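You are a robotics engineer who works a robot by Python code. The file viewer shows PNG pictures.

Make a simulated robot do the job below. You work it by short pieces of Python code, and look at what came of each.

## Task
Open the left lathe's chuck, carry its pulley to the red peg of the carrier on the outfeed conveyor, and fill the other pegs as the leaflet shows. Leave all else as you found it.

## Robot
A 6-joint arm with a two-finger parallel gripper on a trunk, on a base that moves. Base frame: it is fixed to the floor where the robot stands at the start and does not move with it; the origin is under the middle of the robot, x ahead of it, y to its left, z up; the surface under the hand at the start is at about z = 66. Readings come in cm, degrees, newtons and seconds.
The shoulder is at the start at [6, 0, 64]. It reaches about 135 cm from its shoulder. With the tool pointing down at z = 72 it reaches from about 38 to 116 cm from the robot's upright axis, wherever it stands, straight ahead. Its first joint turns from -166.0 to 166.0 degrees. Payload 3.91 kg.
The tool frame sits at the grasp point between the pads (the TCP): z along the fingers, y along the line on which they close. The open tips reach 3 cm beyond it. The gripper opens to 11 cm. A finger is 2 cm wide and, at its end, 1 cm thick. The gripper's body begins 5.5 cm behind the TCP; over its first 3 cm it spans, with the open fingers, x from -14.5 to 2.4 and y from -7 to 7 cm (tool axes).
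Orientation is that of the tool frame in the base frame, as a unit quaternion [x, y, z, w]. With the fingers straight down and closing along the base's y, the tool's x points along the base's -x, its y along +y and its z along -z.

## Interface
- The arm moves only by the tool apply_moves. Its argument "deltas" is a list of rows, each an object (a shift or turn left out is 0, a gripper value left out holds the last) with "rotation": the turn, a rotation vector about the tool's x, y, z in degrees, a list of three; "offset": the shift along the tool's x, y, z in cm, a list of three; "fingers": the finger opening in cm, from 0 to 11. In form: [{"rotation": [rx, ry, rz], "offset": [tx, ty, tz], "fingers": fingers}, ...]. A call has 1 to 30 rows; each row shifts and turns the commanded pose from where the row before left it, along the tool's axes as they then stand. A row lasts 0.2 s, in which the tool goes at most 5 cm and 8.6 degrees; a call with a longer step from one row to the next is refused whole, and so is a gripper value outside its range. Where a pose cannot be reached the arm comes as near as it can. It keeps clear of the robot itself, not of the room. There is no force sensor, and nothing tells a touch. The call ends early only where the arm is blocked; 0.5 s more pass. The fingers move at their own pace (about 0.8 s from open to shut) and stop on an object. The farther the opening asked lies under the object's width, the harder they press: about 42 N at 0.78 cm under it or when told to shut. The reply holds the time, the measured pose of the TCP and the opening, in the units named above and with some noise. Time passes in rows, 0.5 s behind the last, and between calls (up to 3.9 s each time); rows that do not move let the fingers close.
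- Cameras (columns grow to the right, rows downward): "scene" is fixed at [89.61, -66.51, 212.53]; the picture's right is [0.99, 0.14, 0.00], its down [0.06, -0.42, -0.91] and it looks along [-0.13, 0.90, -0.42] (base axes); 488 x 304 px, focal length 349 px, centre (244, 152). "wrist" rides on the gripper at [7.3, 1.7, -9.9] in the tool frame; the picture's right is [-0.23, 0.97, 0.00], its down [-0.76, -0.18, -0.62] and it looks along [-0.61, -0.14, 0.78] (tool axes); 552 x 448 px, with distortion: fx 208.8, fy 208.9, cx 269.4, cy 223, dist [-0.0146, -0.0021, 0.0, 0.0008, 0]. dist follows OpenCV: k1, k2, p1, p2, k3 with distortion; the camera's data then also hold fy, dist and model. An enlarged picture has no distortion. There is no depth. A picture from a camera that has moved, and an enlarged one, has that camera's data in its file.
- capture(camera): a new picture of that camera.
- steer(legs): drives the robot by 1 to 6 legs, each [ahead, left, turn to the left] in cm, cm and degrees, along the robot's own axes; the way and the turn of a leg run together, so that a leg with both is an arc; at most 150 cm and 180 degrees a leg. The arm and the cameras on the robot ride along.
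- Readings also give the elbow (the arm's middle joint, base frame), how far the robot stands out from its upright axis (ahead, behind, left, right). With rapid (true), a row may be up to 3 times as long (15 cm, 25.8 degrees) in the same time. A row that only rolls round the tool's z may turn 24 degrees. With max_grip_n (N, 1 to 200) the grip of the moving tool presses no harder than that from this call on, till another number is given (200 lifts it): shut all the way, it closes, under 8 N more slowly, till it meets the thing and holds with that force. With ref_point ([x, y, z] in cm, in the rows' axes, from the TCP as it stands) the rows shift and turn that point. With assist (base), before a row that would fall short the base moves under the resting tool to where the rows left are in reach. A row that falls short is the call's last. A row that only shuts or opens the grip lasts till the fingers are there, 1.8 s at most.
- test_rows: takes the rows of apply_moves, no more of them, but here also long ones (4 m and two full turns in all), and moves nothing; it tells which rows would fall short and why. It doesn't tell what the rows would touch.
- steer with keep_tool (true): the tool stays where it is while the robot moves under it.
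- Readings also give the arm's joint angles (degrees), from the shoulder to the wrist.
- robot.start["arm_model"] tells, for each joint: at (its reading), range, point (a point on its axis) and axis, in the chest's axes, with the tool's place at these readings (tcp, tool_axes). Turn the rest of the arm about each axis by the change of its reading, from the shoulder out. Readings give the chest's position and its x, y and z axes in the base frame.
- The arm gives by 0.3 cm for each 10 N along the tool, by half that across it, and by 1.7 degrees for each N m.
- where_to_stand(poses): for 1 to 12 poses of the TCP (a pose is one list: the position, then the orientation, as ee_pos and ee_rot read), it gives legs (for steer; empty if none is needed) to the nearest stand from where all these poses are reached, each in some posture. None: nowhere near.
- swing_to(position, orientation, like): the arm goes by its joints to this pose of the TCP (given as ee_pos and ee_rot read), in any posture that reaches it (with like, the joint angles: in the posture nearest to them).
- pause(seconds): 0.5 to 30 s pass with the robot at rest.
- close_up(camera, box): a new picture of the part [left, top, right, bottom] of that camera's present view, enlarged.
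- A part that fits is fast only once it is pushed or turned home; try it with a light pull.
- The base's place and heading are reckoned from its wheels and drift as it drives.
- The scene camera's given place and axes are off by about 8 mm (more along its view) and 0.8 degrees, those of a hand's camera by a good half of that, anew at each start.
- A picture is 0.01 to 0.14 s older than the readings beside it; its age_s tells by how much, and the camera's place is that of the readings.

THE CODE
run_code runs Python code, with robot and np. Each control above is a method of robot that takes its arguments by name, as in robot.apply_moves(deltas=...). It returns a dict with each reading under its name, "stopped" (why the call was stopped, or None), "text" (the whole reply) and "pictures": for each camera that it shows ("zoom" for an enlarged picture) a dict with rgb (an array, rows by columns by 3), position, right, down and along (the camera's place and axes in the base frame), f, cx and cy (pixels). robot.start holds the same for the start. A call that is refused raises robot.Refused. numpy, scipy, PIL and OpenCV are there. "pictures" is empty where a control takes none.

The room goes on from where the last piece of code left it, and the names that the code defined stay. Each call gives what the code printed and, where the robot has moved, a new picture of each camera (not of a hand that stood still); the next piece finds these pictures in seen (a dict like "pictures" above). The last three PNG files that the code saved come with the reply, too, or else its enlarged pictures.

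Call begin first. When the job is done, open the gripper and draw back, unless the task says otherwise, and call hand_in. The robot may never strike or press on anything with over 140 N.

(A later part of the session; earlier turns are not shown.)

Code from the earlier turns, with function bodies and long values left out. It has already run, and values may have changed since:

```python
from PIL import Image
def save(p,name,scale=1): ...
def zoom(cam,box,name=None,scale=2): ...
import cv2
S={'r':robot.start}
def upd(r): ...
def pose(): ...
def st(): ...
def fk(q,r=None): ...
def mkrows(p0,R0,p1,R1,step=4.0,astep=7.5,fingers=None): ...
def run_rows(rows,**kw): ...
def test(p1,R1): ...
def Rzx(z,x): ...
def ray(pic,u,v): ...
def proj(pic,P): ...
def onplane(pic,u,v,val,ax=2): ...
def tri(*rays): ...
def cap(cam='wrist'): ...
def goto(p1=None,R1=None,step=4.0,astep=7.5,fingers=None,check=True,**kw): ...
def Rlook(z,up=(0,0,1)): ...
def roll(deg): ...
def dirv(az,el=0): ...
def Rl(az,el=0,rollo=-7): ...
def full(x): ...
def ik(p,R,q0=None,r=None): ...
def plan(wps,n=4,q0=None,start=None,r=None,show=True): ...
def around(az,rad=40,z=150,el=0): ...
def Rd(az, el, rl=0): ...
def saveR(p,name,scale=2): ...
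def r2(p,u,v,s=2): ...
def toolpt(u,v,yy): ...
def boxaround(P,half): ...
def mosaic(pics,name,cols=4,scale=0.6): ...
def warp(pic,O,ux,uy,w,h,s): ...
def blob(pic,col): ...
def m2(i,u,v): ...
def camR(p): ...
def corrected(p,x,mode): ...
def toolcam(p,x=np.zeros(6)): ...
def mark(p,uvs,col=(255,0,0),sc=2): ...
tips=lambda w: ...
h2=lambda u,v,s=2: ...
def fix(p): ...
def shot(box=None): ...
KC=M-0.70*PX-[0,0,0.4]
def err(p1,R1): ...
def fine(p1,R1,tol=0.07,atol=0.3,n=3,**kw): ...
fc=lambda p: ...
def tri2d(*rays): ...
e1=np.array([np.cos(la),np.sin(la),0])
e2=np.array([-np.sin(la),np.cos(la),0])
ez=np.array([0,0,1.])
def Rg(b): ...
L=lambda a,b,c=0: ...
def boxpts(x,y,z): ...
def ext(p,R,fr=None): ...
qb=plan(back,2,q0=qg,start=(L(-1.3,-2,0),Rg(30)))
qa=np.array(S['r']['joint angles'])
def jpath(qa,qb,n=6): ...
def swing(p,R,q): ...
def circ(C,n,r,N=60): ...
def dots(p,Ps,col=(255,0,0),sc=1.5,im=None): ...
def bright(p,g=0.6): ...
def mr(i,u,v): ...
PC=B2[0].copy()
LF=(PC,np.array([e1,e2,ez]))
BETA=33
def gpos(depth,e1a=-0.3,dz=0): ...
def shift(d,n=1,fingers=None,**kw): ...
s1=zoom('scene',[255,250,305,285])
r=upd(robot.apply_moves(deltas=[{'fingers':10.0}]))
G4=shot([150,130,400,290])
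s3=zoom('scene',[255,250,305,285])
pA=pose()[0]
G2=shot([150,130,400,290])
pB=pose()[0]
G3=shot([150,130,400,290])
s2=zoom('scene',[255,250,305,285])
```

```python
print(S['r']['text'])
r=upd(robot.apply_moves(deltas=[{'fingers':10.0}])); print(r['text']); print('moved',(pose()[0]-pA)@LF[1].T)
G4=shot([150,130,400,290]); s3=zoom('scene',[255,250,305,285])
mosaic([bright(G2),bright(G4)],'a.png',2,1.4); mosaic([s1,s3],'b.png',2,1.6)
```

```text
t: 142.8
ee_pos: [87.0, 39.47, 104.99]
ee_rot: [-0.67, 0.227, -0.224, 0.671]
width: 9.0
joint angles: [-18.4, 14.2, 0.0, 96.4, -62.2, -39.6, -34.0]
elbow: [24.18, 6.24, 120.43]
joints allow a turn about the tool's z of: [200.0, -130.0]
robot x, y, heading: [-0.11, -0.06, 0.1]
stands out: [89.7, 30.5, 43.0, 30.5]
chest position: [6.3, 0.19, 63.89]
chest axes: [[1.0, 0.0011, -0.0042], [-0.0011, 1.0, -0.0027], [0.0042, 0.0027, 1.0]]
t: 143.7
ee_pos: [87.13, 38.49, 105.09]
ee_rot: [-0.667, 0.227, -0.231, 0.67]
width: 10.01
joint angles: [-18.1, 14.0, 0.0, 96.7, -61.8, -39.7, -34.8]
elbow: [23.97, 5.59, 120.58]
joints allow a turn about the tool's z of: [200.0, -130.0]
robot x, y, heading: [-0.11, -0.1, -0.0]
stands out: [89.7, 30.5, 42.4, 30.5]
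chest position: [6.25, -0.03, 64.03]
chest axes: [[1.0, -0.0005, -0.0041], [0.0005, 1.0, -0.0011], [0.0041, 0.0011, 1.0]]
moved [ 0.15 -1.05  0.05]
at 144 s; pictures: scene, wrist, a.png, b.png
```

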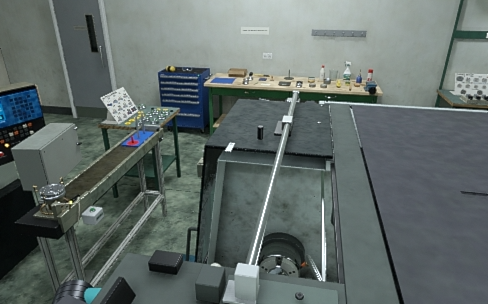

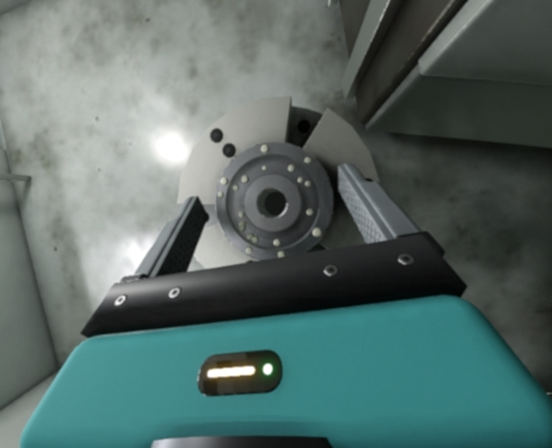

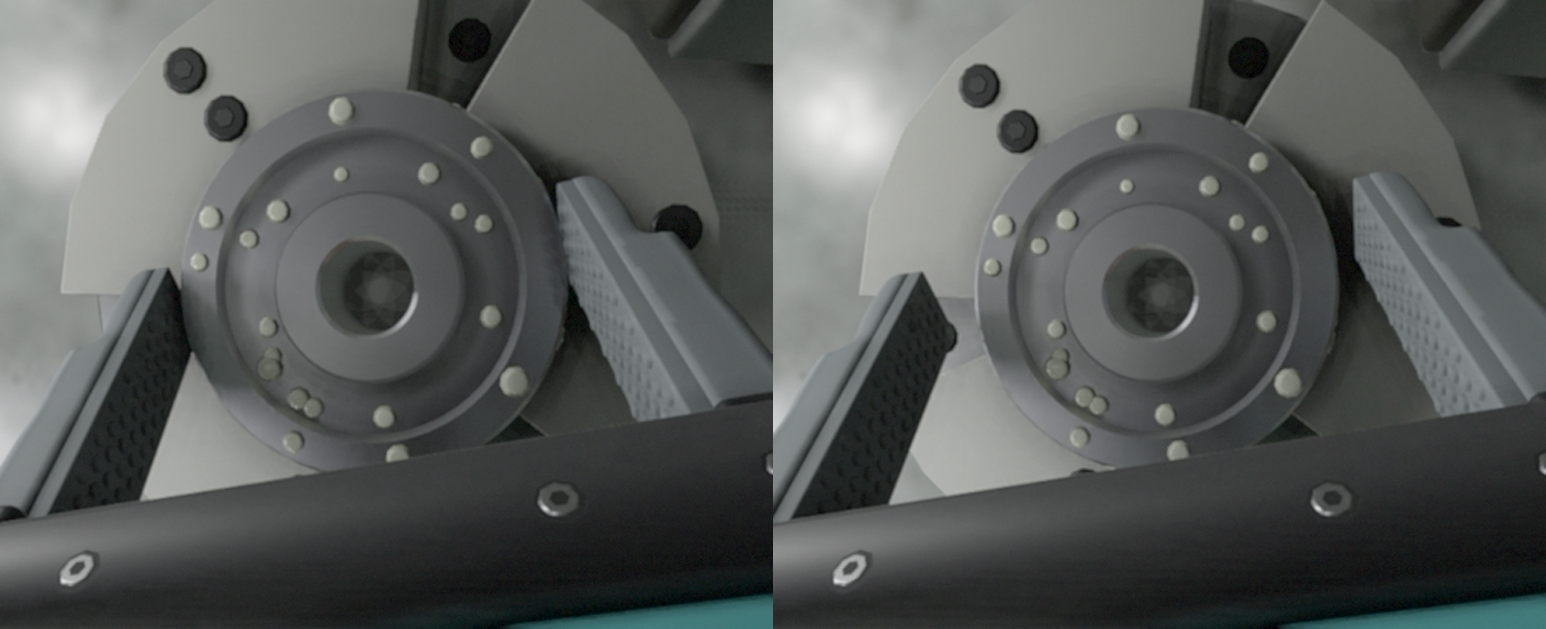

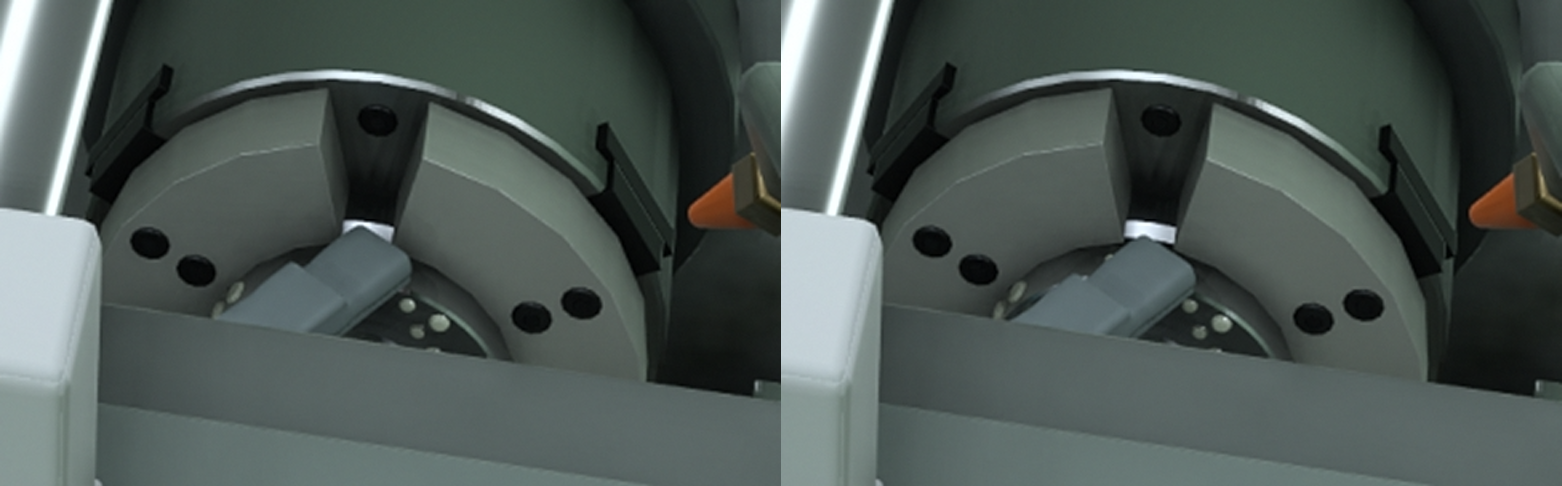

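```python
fine(gpos(1.15,-0.3),Rg(BETA),step=0.5,tol=0.1,n=1)
def sz(): return zoom('scene',[262,256,298,280])
def feat(p,box): x0,y0,x1,y1=box; return p['rgb'][y0:y1,x0:x1].astype(np.float32).mean(2)
def sub(a,b,box,R_=8):
    x0,y0,x1,y1=box; T=feat(a,box); A=feat(b,(x0-R_,y0-R_,x1+R_,y1+R_))
    M=cv2.matchTemplate(A,T,cv2.TM_CCOEFF_NORMED); _,mx,_,(x,y)=cv2.minMaxLoc(M)
    if not(0<x<2*R_ and 0<y<2*R_): return np.array([np.nan,np.nan])
    dx=.5*(M[y,x-1]-M[y,x+1])/(M[y,x-1]-2*mx+M[y,x+1]); dy=.5*(M[y-1,x]-M[y+1,x])/(M[y-1,x]-2*mx+M[y+1,x])
    return np.array([x-R_+dx,y-R_+dy])
T0=sz(); W_0=shot([200,130,340,250])
upd(robot.apply_moves(deltas=[{'fingers':0}],max_grip_n=30))
TS=[('grip',sz(),shot([200,130,340,250]))]
for nm,d in [('up',ez*0.35),('down',-ez*0.3),('in',e1*0.3),('out',-e1*0.3)]:
    pa=pose()[0]; shift(d,2); TS.append((nm,sz(),shot([200,130,340,250]))); print(nm,(pose()[0]-pa)@LF[1].T)
upd(robot.apply_moves(deltas=[{'fingers':10}]))
save(T0,'a.png',2); save(bright(TS[0][2]),'b.png',2); print(T0['f'],W_0['f'])
```

```text
err [0.04 0.11 0.03] [ 0.46 -0.16  0.29] w 10.04
up [0.01 0.   0.01]
down [ 0.    0.   -0.01]
in [0.02 0.   0.  ]
out [0.02 0.   0.  ]
4424.9 778.5
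at 150 s; pictures: scene, wrist, a.png, b.png
```

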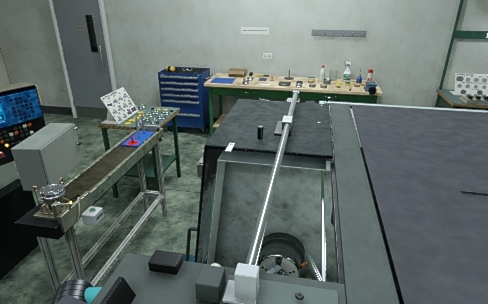

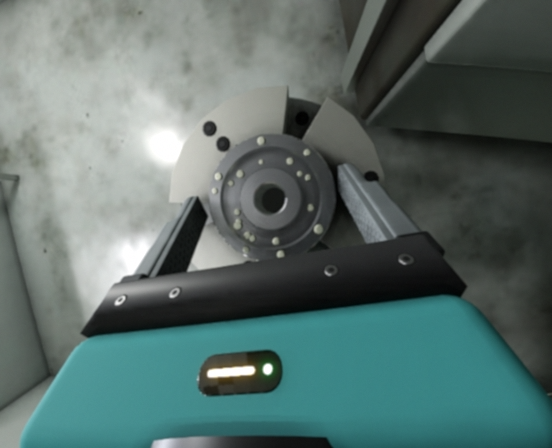

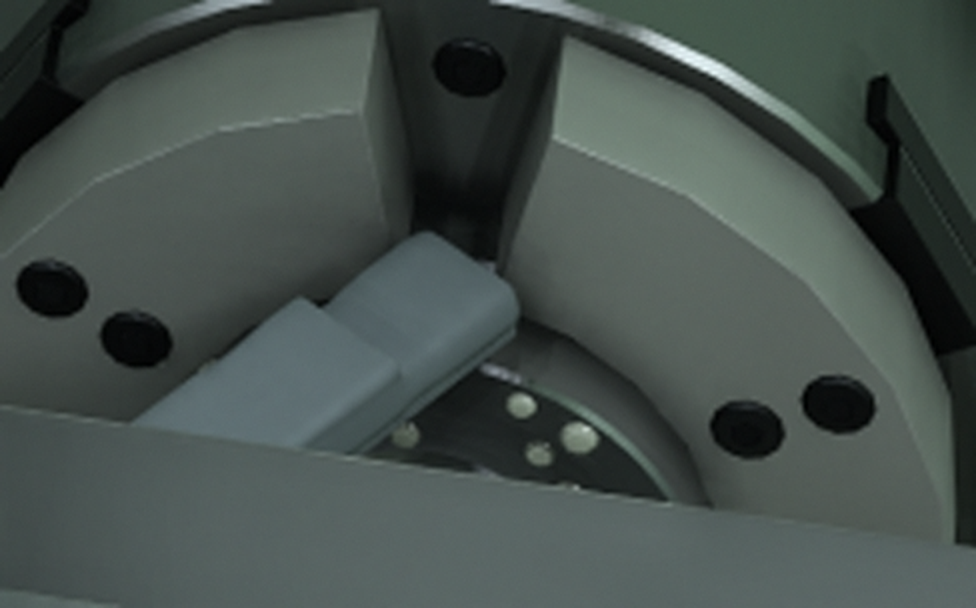

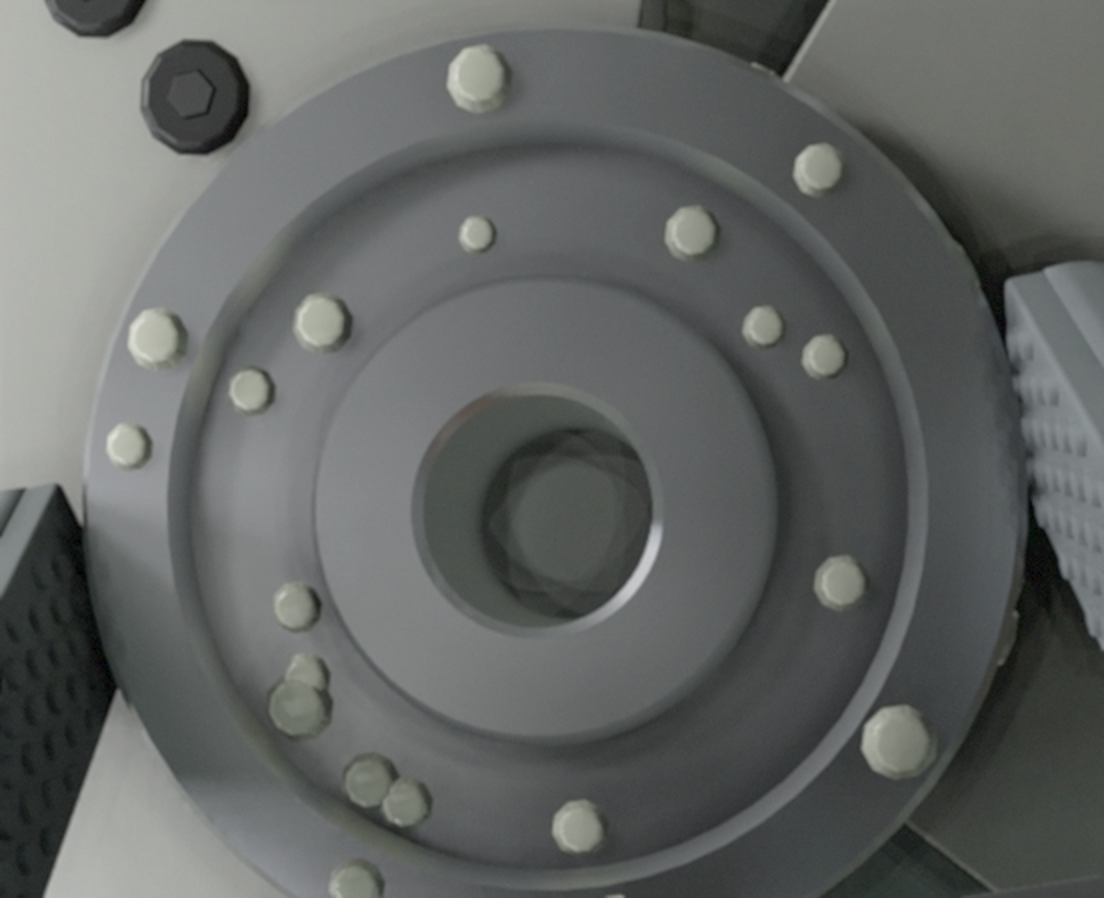

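```python
for nm,t,w in TS:
    print(nm,'drops',sub(T0,t,(250,190,305,236)),'screws R',sub(T0,t,(350,180,445,236)),'screws L',sub(T0,t,(10,122,92,186)),' wrist drop',sub(TS[0][2],w,(215,15,265,62)),'screw',sub(TS[0][2],w,(62,12,130,82)))
print('px per cm',T0['f']/152)
```

```text
grip drops [0.24 0.13] screws R [0.22 0.41] screws L [ 0.38 -0.42]  wrist drop [0. 0.] screw [-0.01  0.  ]
up drops [0.05 0.03] screws R [0.01 0.02] screws L [ 0.05 -0.04]  wrist drop [-0.17  0.44] screw [-0.28  0.68]
down drops [-0.11 -0.09] screws R [-0.19 -0.36] screws L [-0.29  0.28]  wrist drop [-0.53  1.12] screw [-0.67  1.48]
in drops [-0.23 -0.16] screws R [-0.4  -0.68] screws L [-0.34  0.51]  wrist drop [-0.91  1.42] screw [-1.05  1.94]
out drops [-1.09 -0.61] screws R [-1.   -1.68] screws L [-1.15  1.3 ]  wrist drop [-1.92  2.73] screw [-2.29  3.86]
px per cm 29.111184210526314
at 150 s; pictures: none, as the robot has not moved
```

```python
fine(gpos(1.15,-0.3),Rg(BETA),step=0.5,tol=0.15,n=1)
upd(robot.apply_moves(deltas=[{'fingers':0}],max_grip_n=42)); pA=pose()[0]; G2=shot([150,130,400,290])
r=shift(-e2*1.5,6); mv=(pose()[0]-pA)@LF[1].T; print('moved',mv,r['width'],r['stopped'],r['chest axes'])
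if mv[1]>-0.6:
    shift(e2*0.05,1); print('eased',(pose()[0]-pA)@LF[1].T,S['r']['chest axes'])
G3=shot([150,130,400,290]); s2=zoom('scene',[255,250,305,285])
mosaic([bright(G2),bright(G3)],'a.png',2,1.4); mosaic([s1,s2],'b.png',2,1.6)
```

```text
err [ 0.08  0.12 -0.03] [ 0.02 -0.18 -0.04] w 9.95
moved [0.09 0.02 0.01] 9.01 None [[1.0, 0.0013, -0.0045], [-0.0013, 1.0, -0.0027], [0.0045, 0.0027, 1.0]]
eased [0.09 0.01 0.01] [[1.0, 0.0011, -0.0045], [-0.0011, 1.0, -0.0031], [0.0045, 0.0031, 1.0]]
at 153 s; pictures: scene, wrist, a.png, b.png
```

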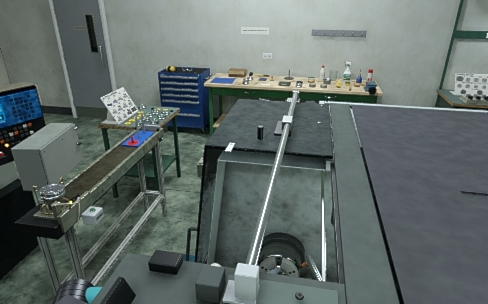

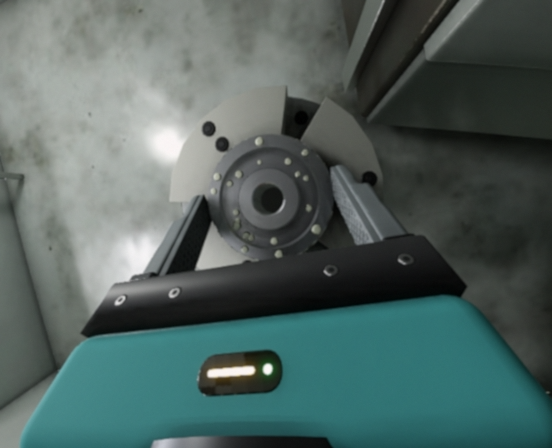

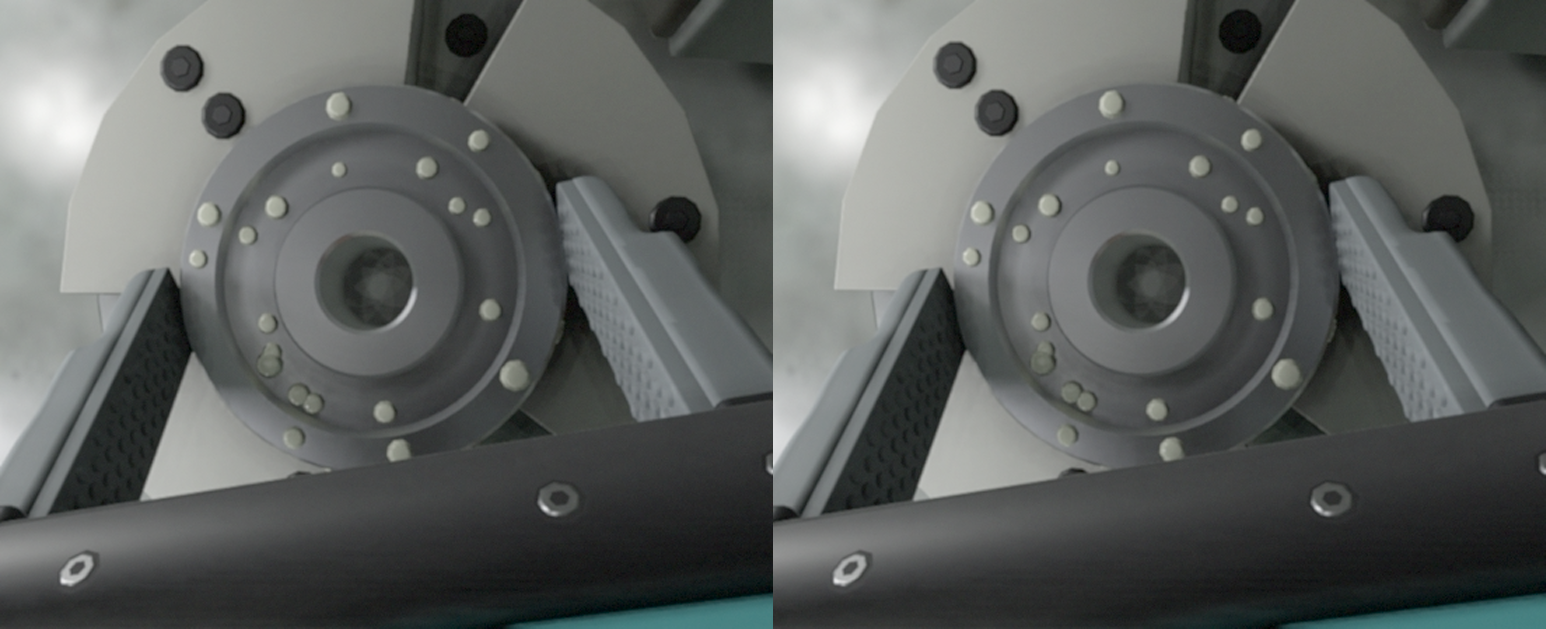

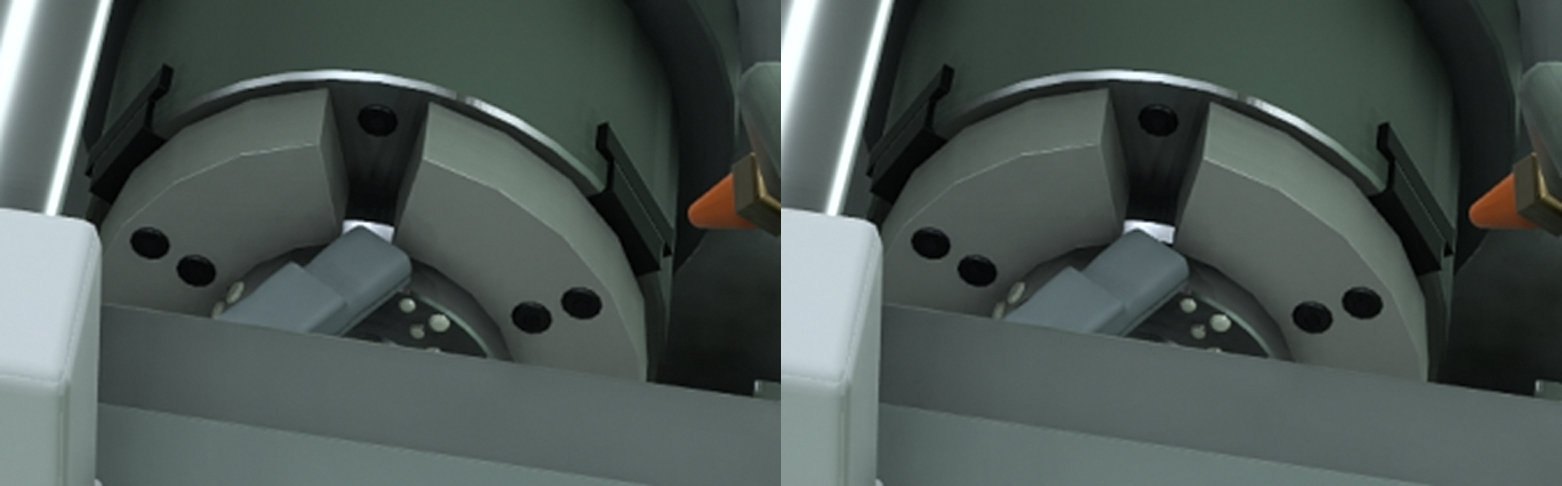

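```python
r=shift(e2*0.9,3); print((pose()[0]-pA)@LF[1].T,r['chest axes'])
r=upd(robot.apply_moves(deltas=[{'fingers':10.0}])); print('after release',(pose()[0]-pA)@LF[1].T,r['chest axes'], (pose()[0]-gpos(1.15))@LF[1].T)
```

```text
[ 0.07 -0.01  0.01] [[1.0, -0.0011, -0.0041], [0.001, 1.0, -0.0018], [0.0041, 0.0018, 1.0]]
after release [ 0.09 -0.09  0.14] [[1.0, -0.0004, -0.0041], [0.0004, 1.0, -0.0012], [0.0041, 0.0012, 1.0]] [ 0.01 -0.19  0.04]
at 154 s; pictures: scene, wrist
```

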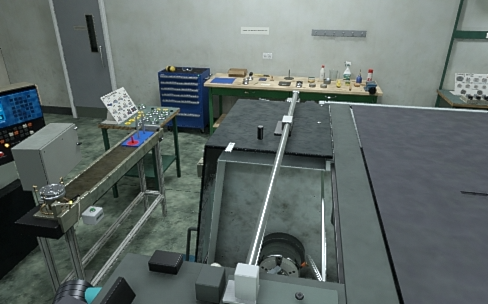

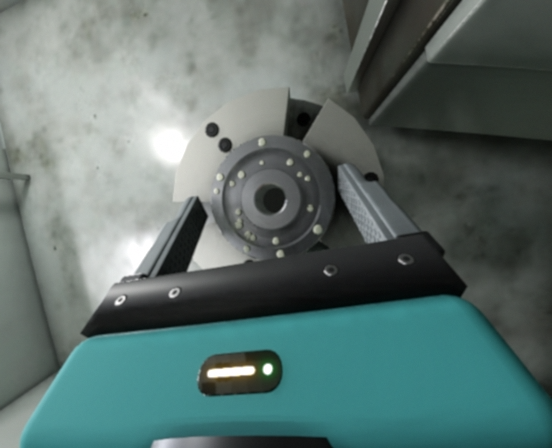

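```python
shift(e2*0.08,1)
upd(robot.apply_moves(deltas=[{'fingers':0}],max_grip_n=42)); pA=pose()[0]; G2=shot([150,130,400,290]); print(S['r']['chest axes'])
r=shift(-e2*1.7,6); mv=(pose()[0]-pA)@LF[1].T; print('moved',mv,r['width'],r['stopped'],r['chest axes'])
if mv[1]>-0.6 and not r['stopped']:
    shift(e2*1.65,3); print('eased',(pose()[0]-pA)@LF[1].T,S['r']['chest axes'])
G3=shot([150,130,400,290]); s2=zoom('scene',[255,250,305,285])
mosaic([bright(G2),bright(G3)],'a.png',2,1.4); mosaic([s1,s2],'b.png',2,1.6)
```

```text
[[1.0, -0.0001, -0.0041], [0.0001, 1.0, -0.0009], [0.0041, 0.0009, 1.0]]
STOPPED stopped in row 6: the arm was blocked; the commanded pose is now the measured one
moved [ 0.08 -1.19  0.07] 6.99 stopped in row 6: the arm was blocked; the commanded pose is now the measured one [[1.0, -0.0016, -0.0039], [0.0016, 1.0, -0.0008], [0.0039, 0.0008, 1.0]]
at 158 s; pictures: scene, wrist, a.png, b.png
```

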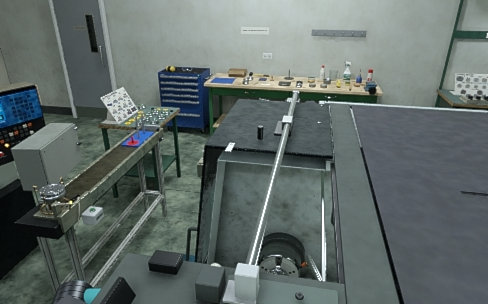

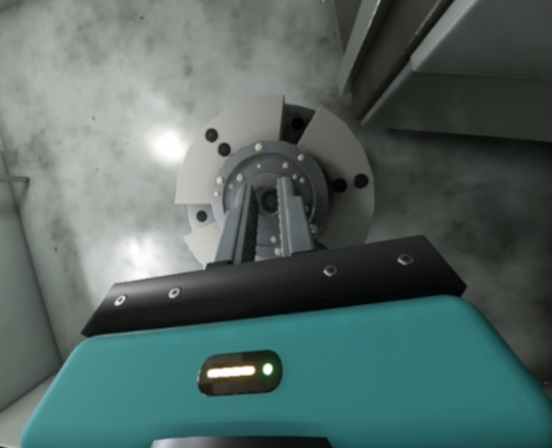

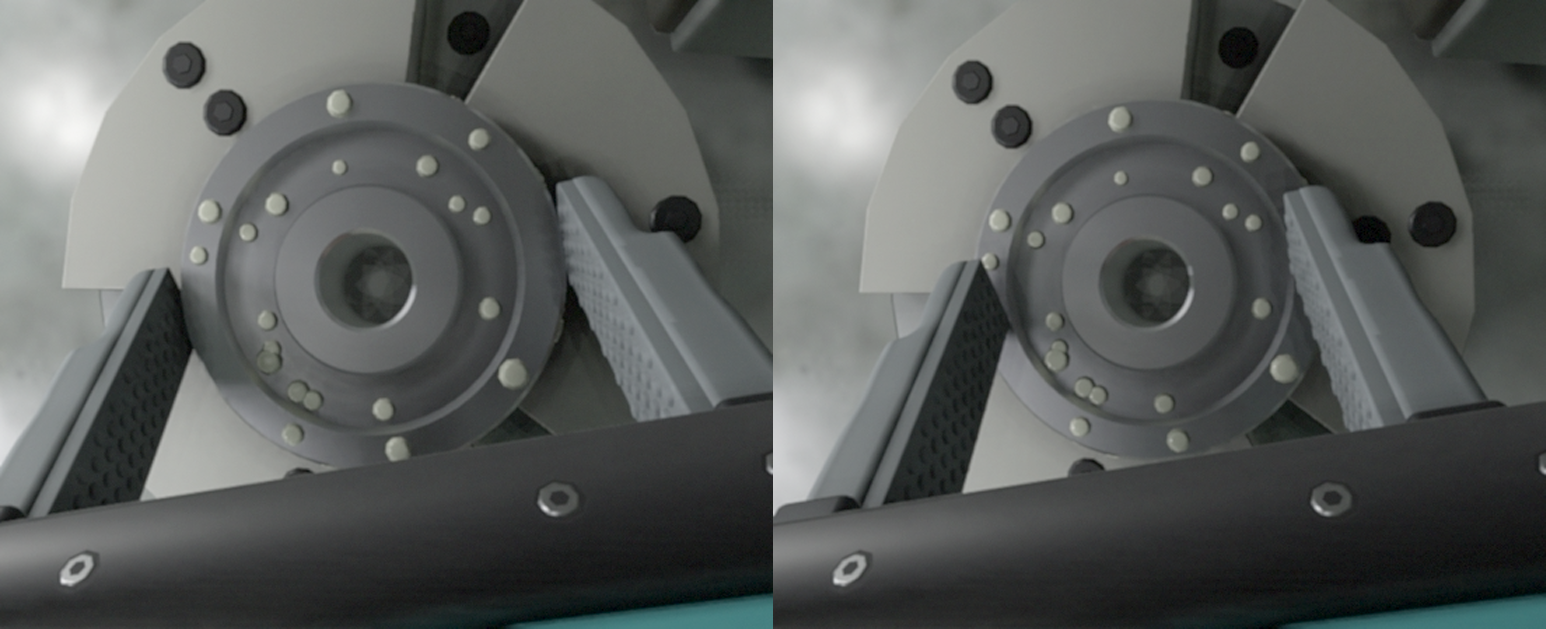

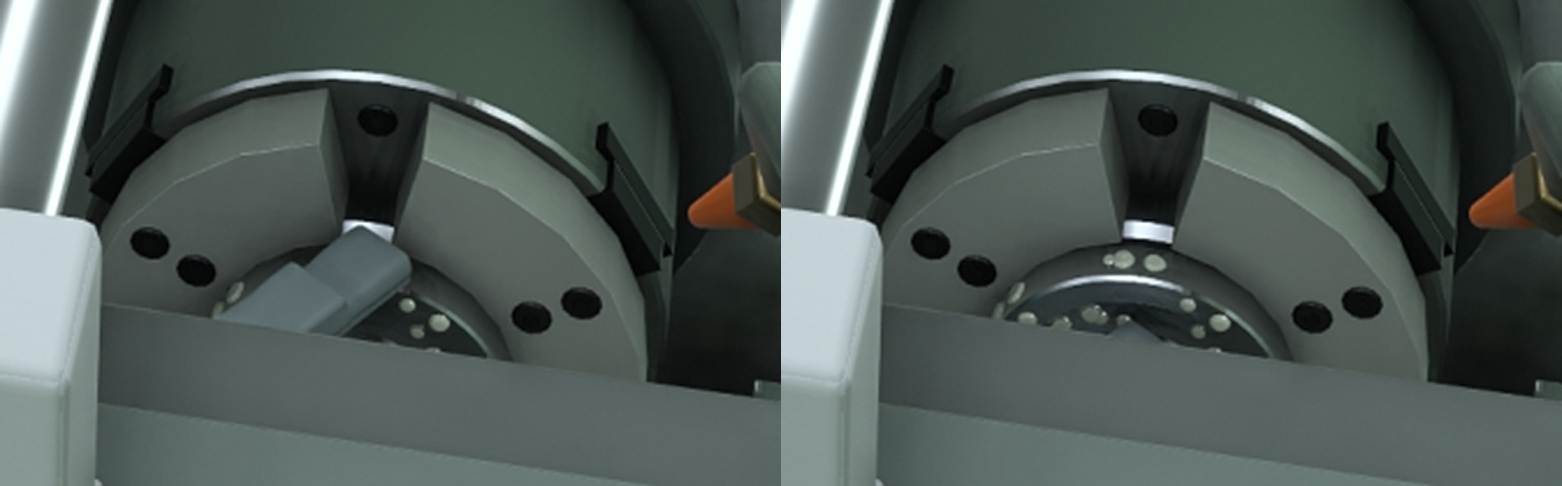

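```python
upd(robot.pause(seconds=0.5)); st()
shift(-e2*1.5,2); upd(robot.apply_moves(deltas=[{'fingers':11}]))
for w in [(L(-7,-7,0),Rg(34)),(L(-15,-10,0),Rg(38)),(L(-28,-17,3),Rg(44)),(L(-42,-22,12),Rg(48))]: goto(*w,step=3)
st()
q1,_=ik(np.array([42,8,120.]),Rd(0,-30),qa); swing([42,8,120],Rd(0,-30),q1)
goto([38,12,112],Rd(0,-85)); st(); save(shot(),'a.png',2)
```

```text
t 158.9 pos [86.91, 38.72, 104.94] rot [-0.67, 0.224, -0.222, 0.672] w 0.02 
 q [-17.9, 14.0, 0.0, 96.7, -63.1, -40.5, -33.5] base [-0.1, -0.07, -0.0] elbow [23.92, 6.01, 120.25] out [89.5, 30.5, 42.1, 30.5] stopped None
t 168.3 pos [44.5, 22.81, 116.9] rot [0.635, -0.312, 0.312, -0.634] w 10.98 
 q [-24.8, -35.1, 0.0, 128.1, -77.2, -13.2, -13.1] base [-0.11, -0.08, -0.0] elbow [-21.33, -12.98, 115.16] out [47.5, 31.0, 30.5, 30.5] stopped None
t 173.3 pos [37.95, 12.03, 112.02] rot [0.0, 0.999, -0.003, 0.042] w 10.98 
 q [-21.7, -24.9, 0.0, 106.2, -2.1, 94.2, 21.5] base [-0.11, -0.08, -0.0] elbow [-13.21, -7.77, 119.95] out [52.4, 30.5, 30.5, 30.5] stopped None
at 173 s; pictures: scene, wrist, a.png
```

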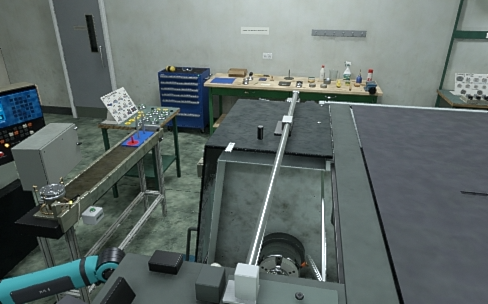

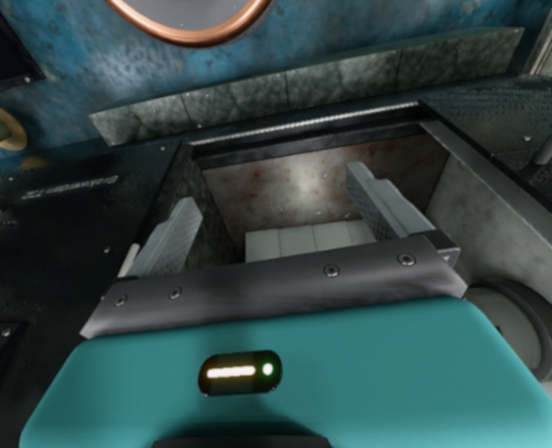

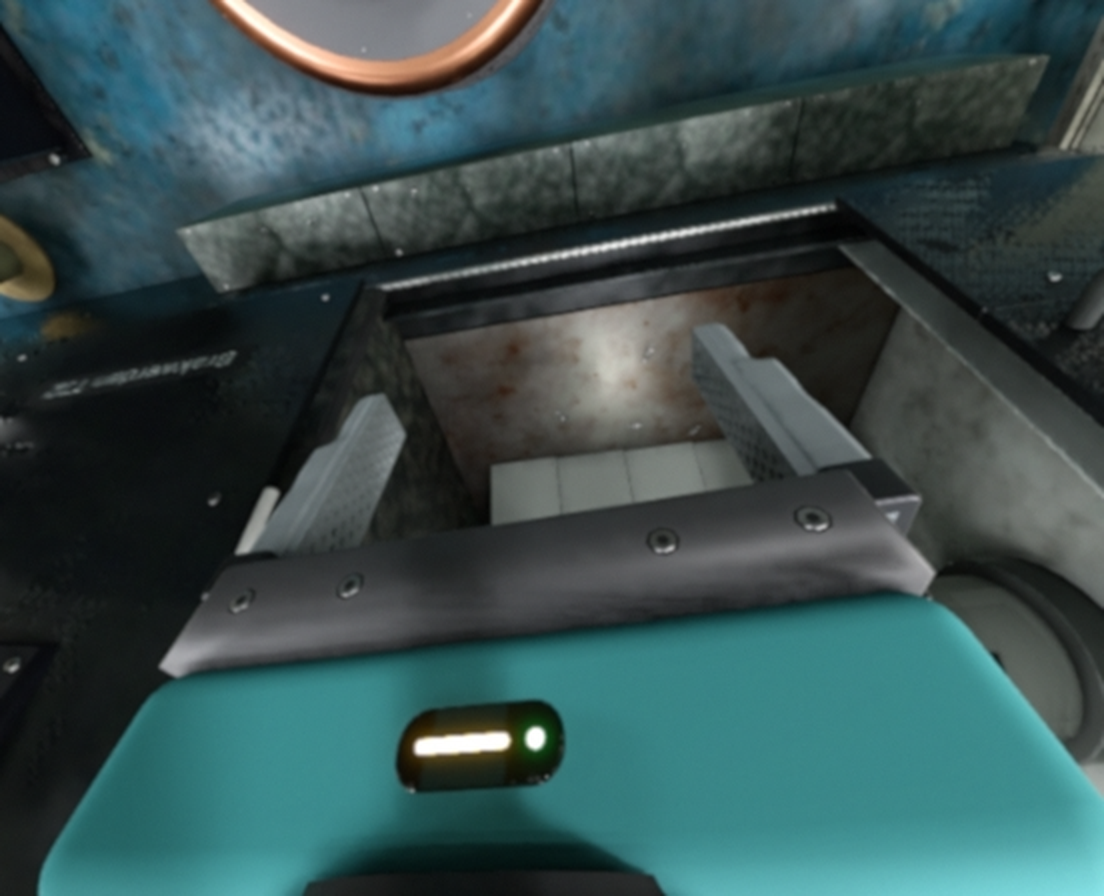

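```python
goto([36,0,122],Rd(-10,-40)); goto([28,-16,126],Rd(-25,-20)); goto([22,-30,132],Rd(-25,-12)); st()
saveR(shot(),'a.png'); saveR(shot(boxaround(KC+[0,0,4],120)),'b.png')
```

```text
t 181.2 pos [21.99, -30.03, 132.19] rot [0.167, 0.758, -0.138, 0.615] w 10.98 
 q [96.3, -33.9, 0.0, 106.6, 72.6, 76.0, -68.8] base [-0.11, -0.08, -0.0] elbow [9.37, 29.31, 115.93] out [30.5, 30.5, 37.5, 37.2] stopped None
at 181 s; pictures: scene, wrist, a.png, b.png
```

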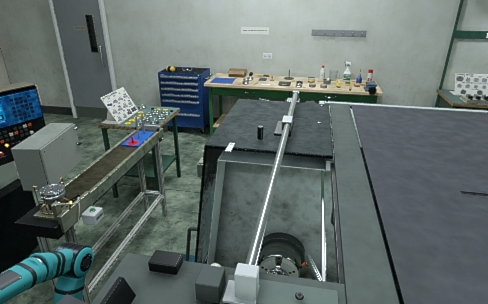

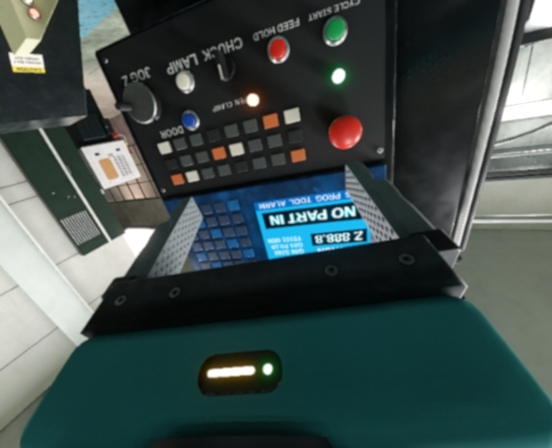

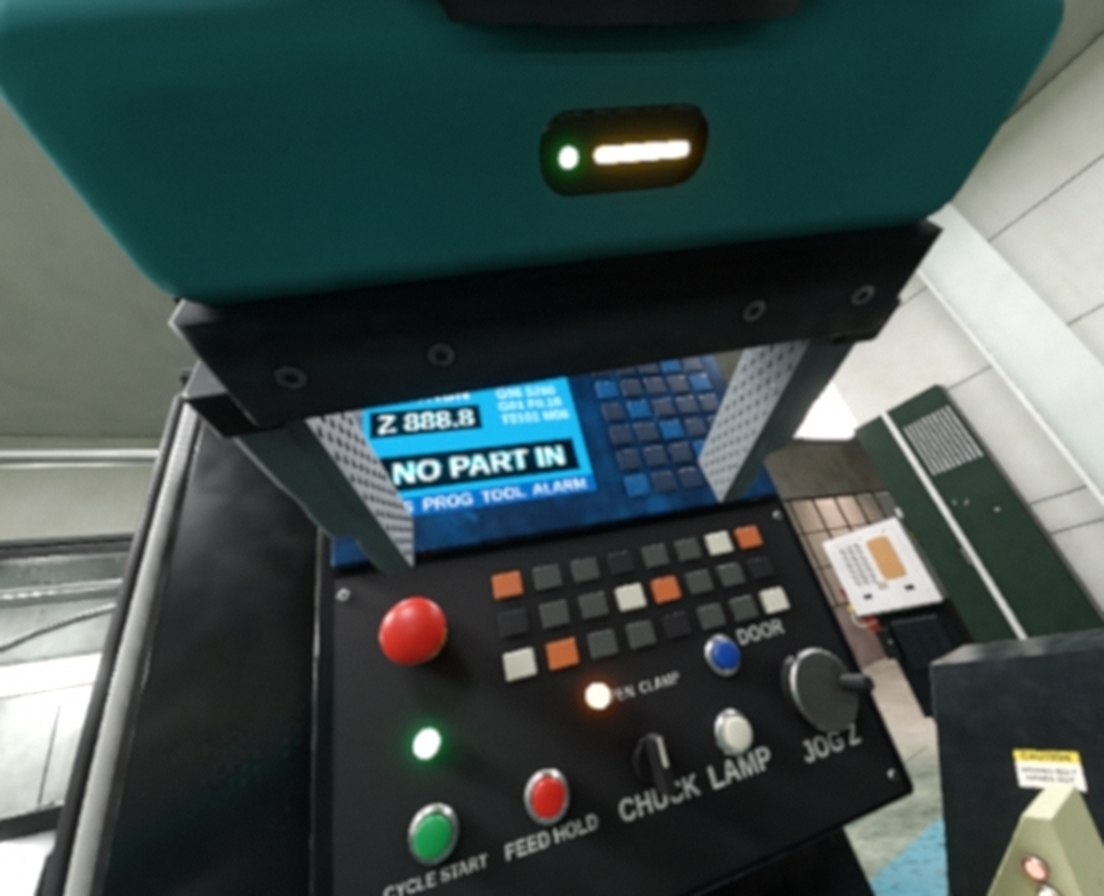

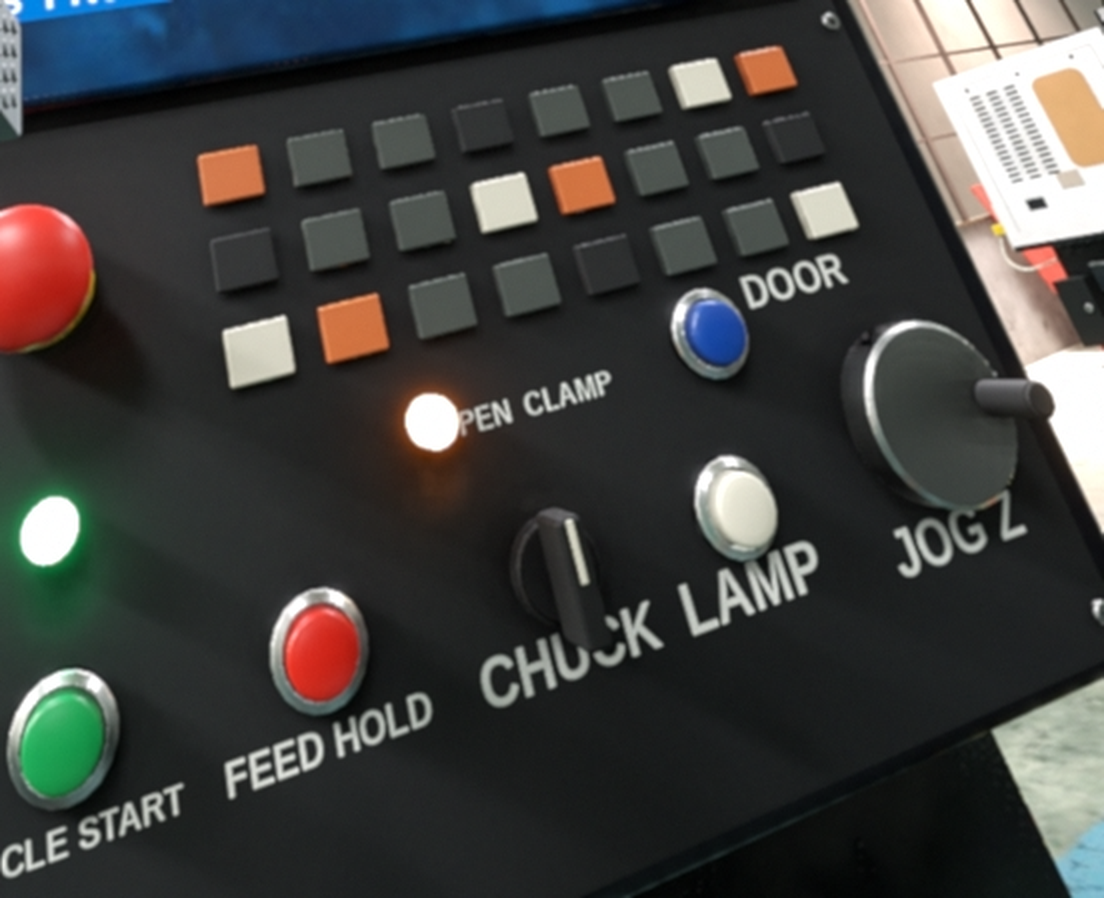

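```python
for w in [([28,-16,126],Rd(-25,-20)),([36,0,122],Rd(-10,-35)),([42,8,120],Rd(0,-30))]: goto(*w)
swing(L(-42,-22,12),Rg(48),qb); st()
for w in [(L(-28,-17,3),Rg(44)),(L(-15,-10,0),Rg(38)),(L(-7,-7,0),Rg(34))]: goto(*w,step=3)
fine(gpos(-0.5,-0.3),Rg(BETA),step=1.5,tol=0.1,n=2); st()
G5=shot([150,130,400,290]); Image.fromarray(dots(bright(G5),np.vstack([circ(PC+.1*e2,e2,4.5),circ(PC,e2,1.15,20)]),sc=2)).save('a.png')
```

```text
t 190.7 pos [44.55, 22.74, 117.07] rot [0.634, -0.312, 0.315, -0.634] w 10.98 
 q [-24.8, -35.2, 0.0, 127.9, -77.1, -13.0, -13.2] base [-0.11, -0.08, -0.0] elbow [-21.62, -12.59, 115.14] out [47.6, 31.1, 30.5, 30.5] stopped None
err [0.03 0.07 0.11] [ 0.43 -0.49  0.11] w 10.98
t 198.3 pos [86.78, 37.9, 104.96] rot [0.673, -0.23, 0.226, -0.666] w 10.98 
 q [-17.7, 13.5, 0.0, 97.2, -63.5, -39.6, -33.3] base [-0.11, -0.08, -0.0] elbow [23.38, 5.56, 120.47] out [89.4, 30.5, 41.7, 30.5] stopped None
at 198 s; pictures: scene, wrist, a.png
```

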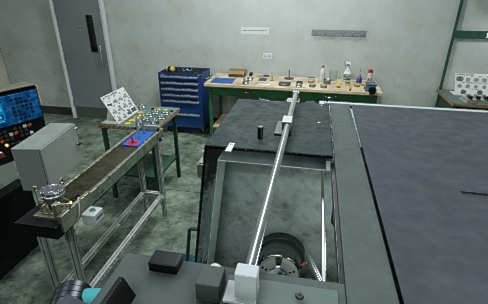

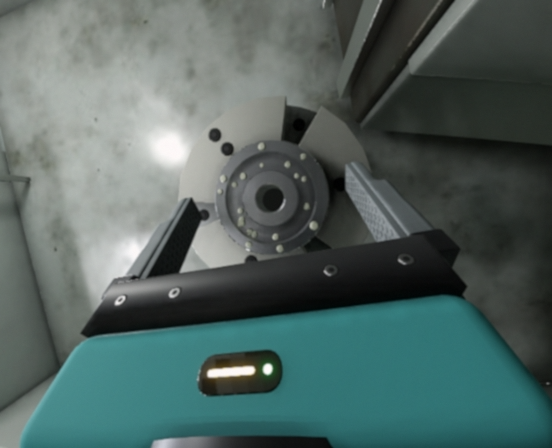

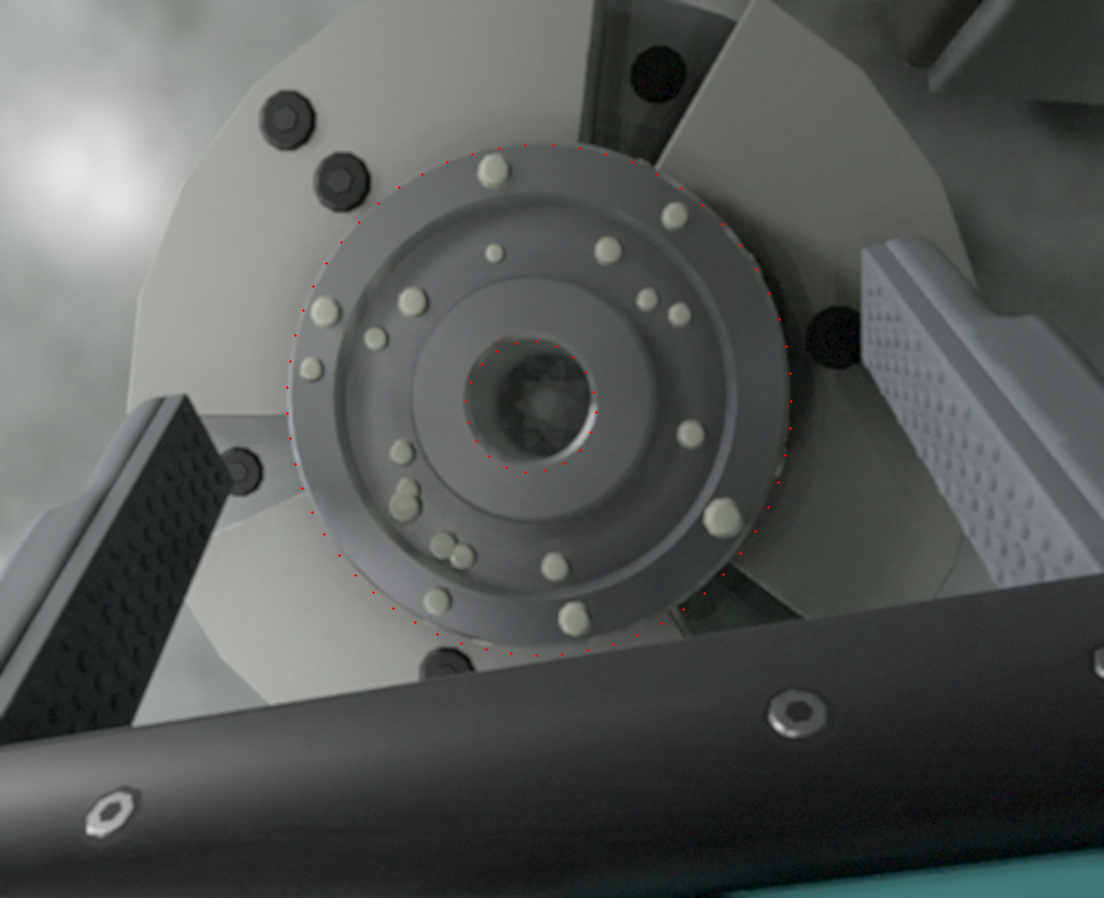

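```python
shift(e2*1.66+e1*0.05+ez*0.08,3); print((pose()[0]-gpos(1.1))@LF[1].T,S['r']['chest axes'])
upd(robot.apply_moves(deltas=[{'fingers':0}],max_grip_n=200)); upd(robot.pause(seconds=0.5)); pA=pose()[0]; G2=shot([150,130,400,290]); print(S['r']['width'],S['r']['chest axes'])
tot=0
for d in (0.8,0.3,0.25,0.25,0.25):
    r=shift(-e2*d,2); tot+=d; mv=(pose()[0]-pA)@LF[1].T; print(round(tot,2),'moved',mv,r['width'],r['chest axes'][2],r['chest axes'][0][1],r['joint angles'])
    if mv[1]<-0.3 or r['stopped']: break
else:
    shift(e2*tot,3); print('eased',S['r']['chest axes'])
G3=shot([150,130,400,290]); s2=zoom('scene',[255,250,305,285])
mosaic([bright(G2),bright(G3)],'a.png',2,1.4); mosaic([s1,s2],'b.png',2,1.6)
```

```text
[ 0.07  0.03 -0.2 ] [[1.0, -0.0001, -0.0041], [0.0001, 1.0, -0.0011], [0.0041, 0.0011, 1.0]]
8.99 [[1.0, 0.0, -0.0039], [0.0, 1.0, -0.0008], [0.0039, 0.0008, 1.0]]
0.8 moved [-0.01 -0.03  0.  ] 8.99 [0.0043, 0.0022, 1.0] 0.0013 [-18.6, 14.1, 0.0, 96.4, -62.5, -39.0, -33.9]
1.1 moved [ 0.08 -0.08  0.07] 8.99 [0.0043, 0.0033, 1.0] 0.001 [-18.4, 14.2, 0.0, 96.3, -62.9, -39.5, -33.6]
1.35 moved [-0.08 -0.5   0.05] 9.0 [0.0043, 0.0034, 1.0] 0.0001 [-18.1, 14.1, 0.0, 96.4, -63.4, -39.8, -33.3]
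at 203 s; pictures: scene, wrist, a.png, b.png
```

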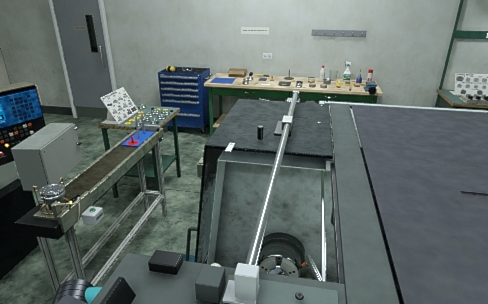

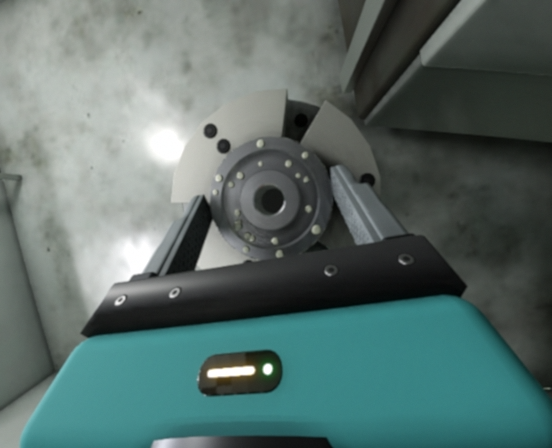

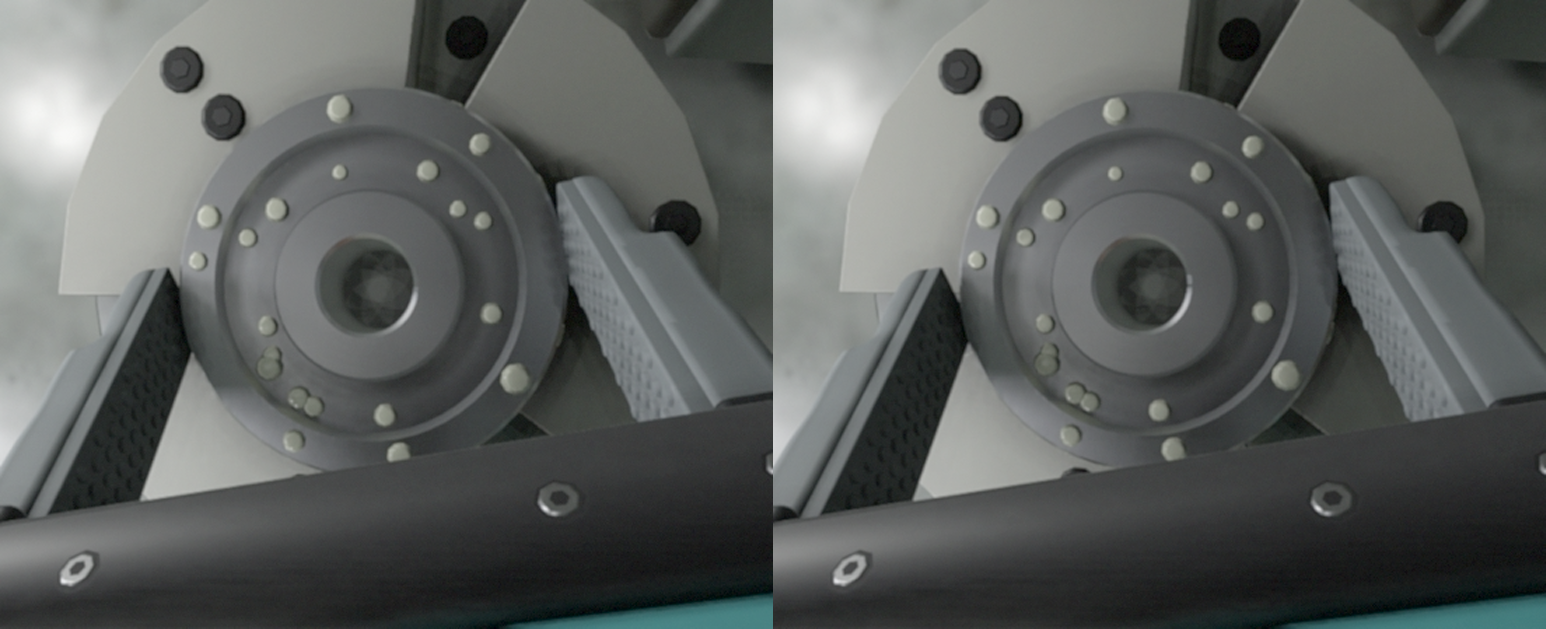

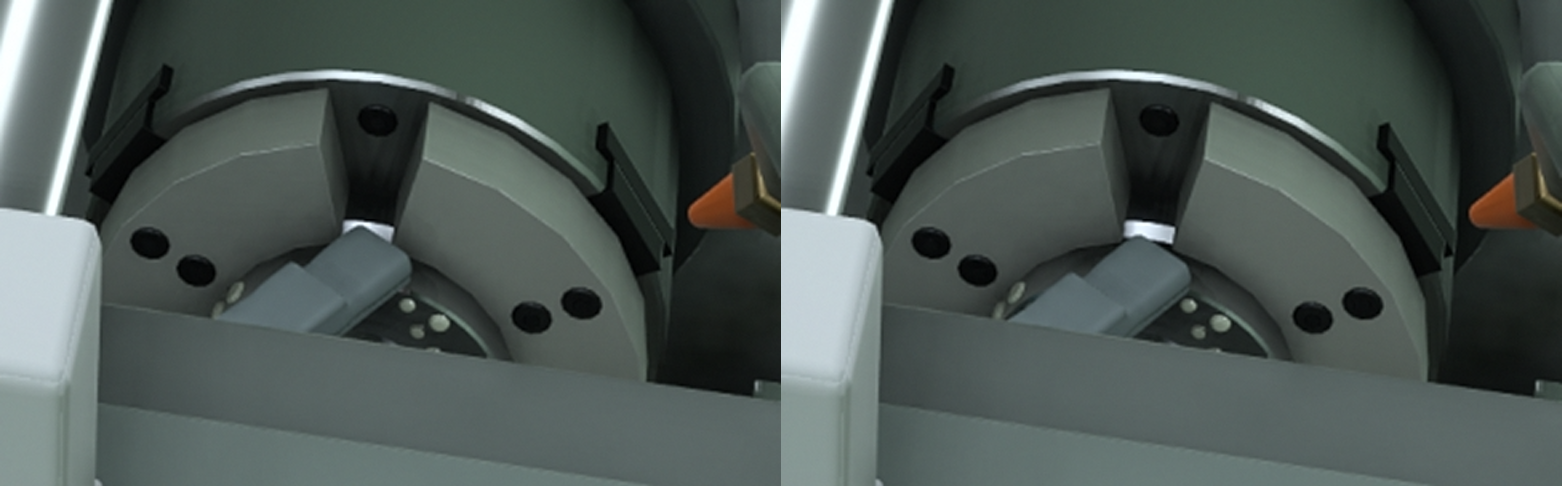

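```python
shift(e2*0.8,2); print(S['r']['chest axes']); upd(robot.apply_moves(deltas=[{'fingers':11}])); shift(-e2*2,2)
goto(L(-7,-7,0),Rg(34),step=2); st()
Y1=shot(boxaround(PC,100)); save(bright(Y1),'a.png',2)
```

```text
[[1.0, -0.0012, -0.004], [0.0012, 1.0, -0.002], [0.004, 0.0019, 1.0]]
t 207.0 pos [80.8, 34.88, 105.09] rot [0.668, -0.232, 0.232, -0.668] w 10.98 
 q [-16.9, 7.3, 0.0, 105.4, -60.8, -40.9, -36.5] base [-0.11, -0.08, -0.0] elbow [17.56, 3.72, 122.14] out [83.4, 30.5, 38.9, 30.5] stopped None
at 207 s; pictures: scene, wrist, a.png
```

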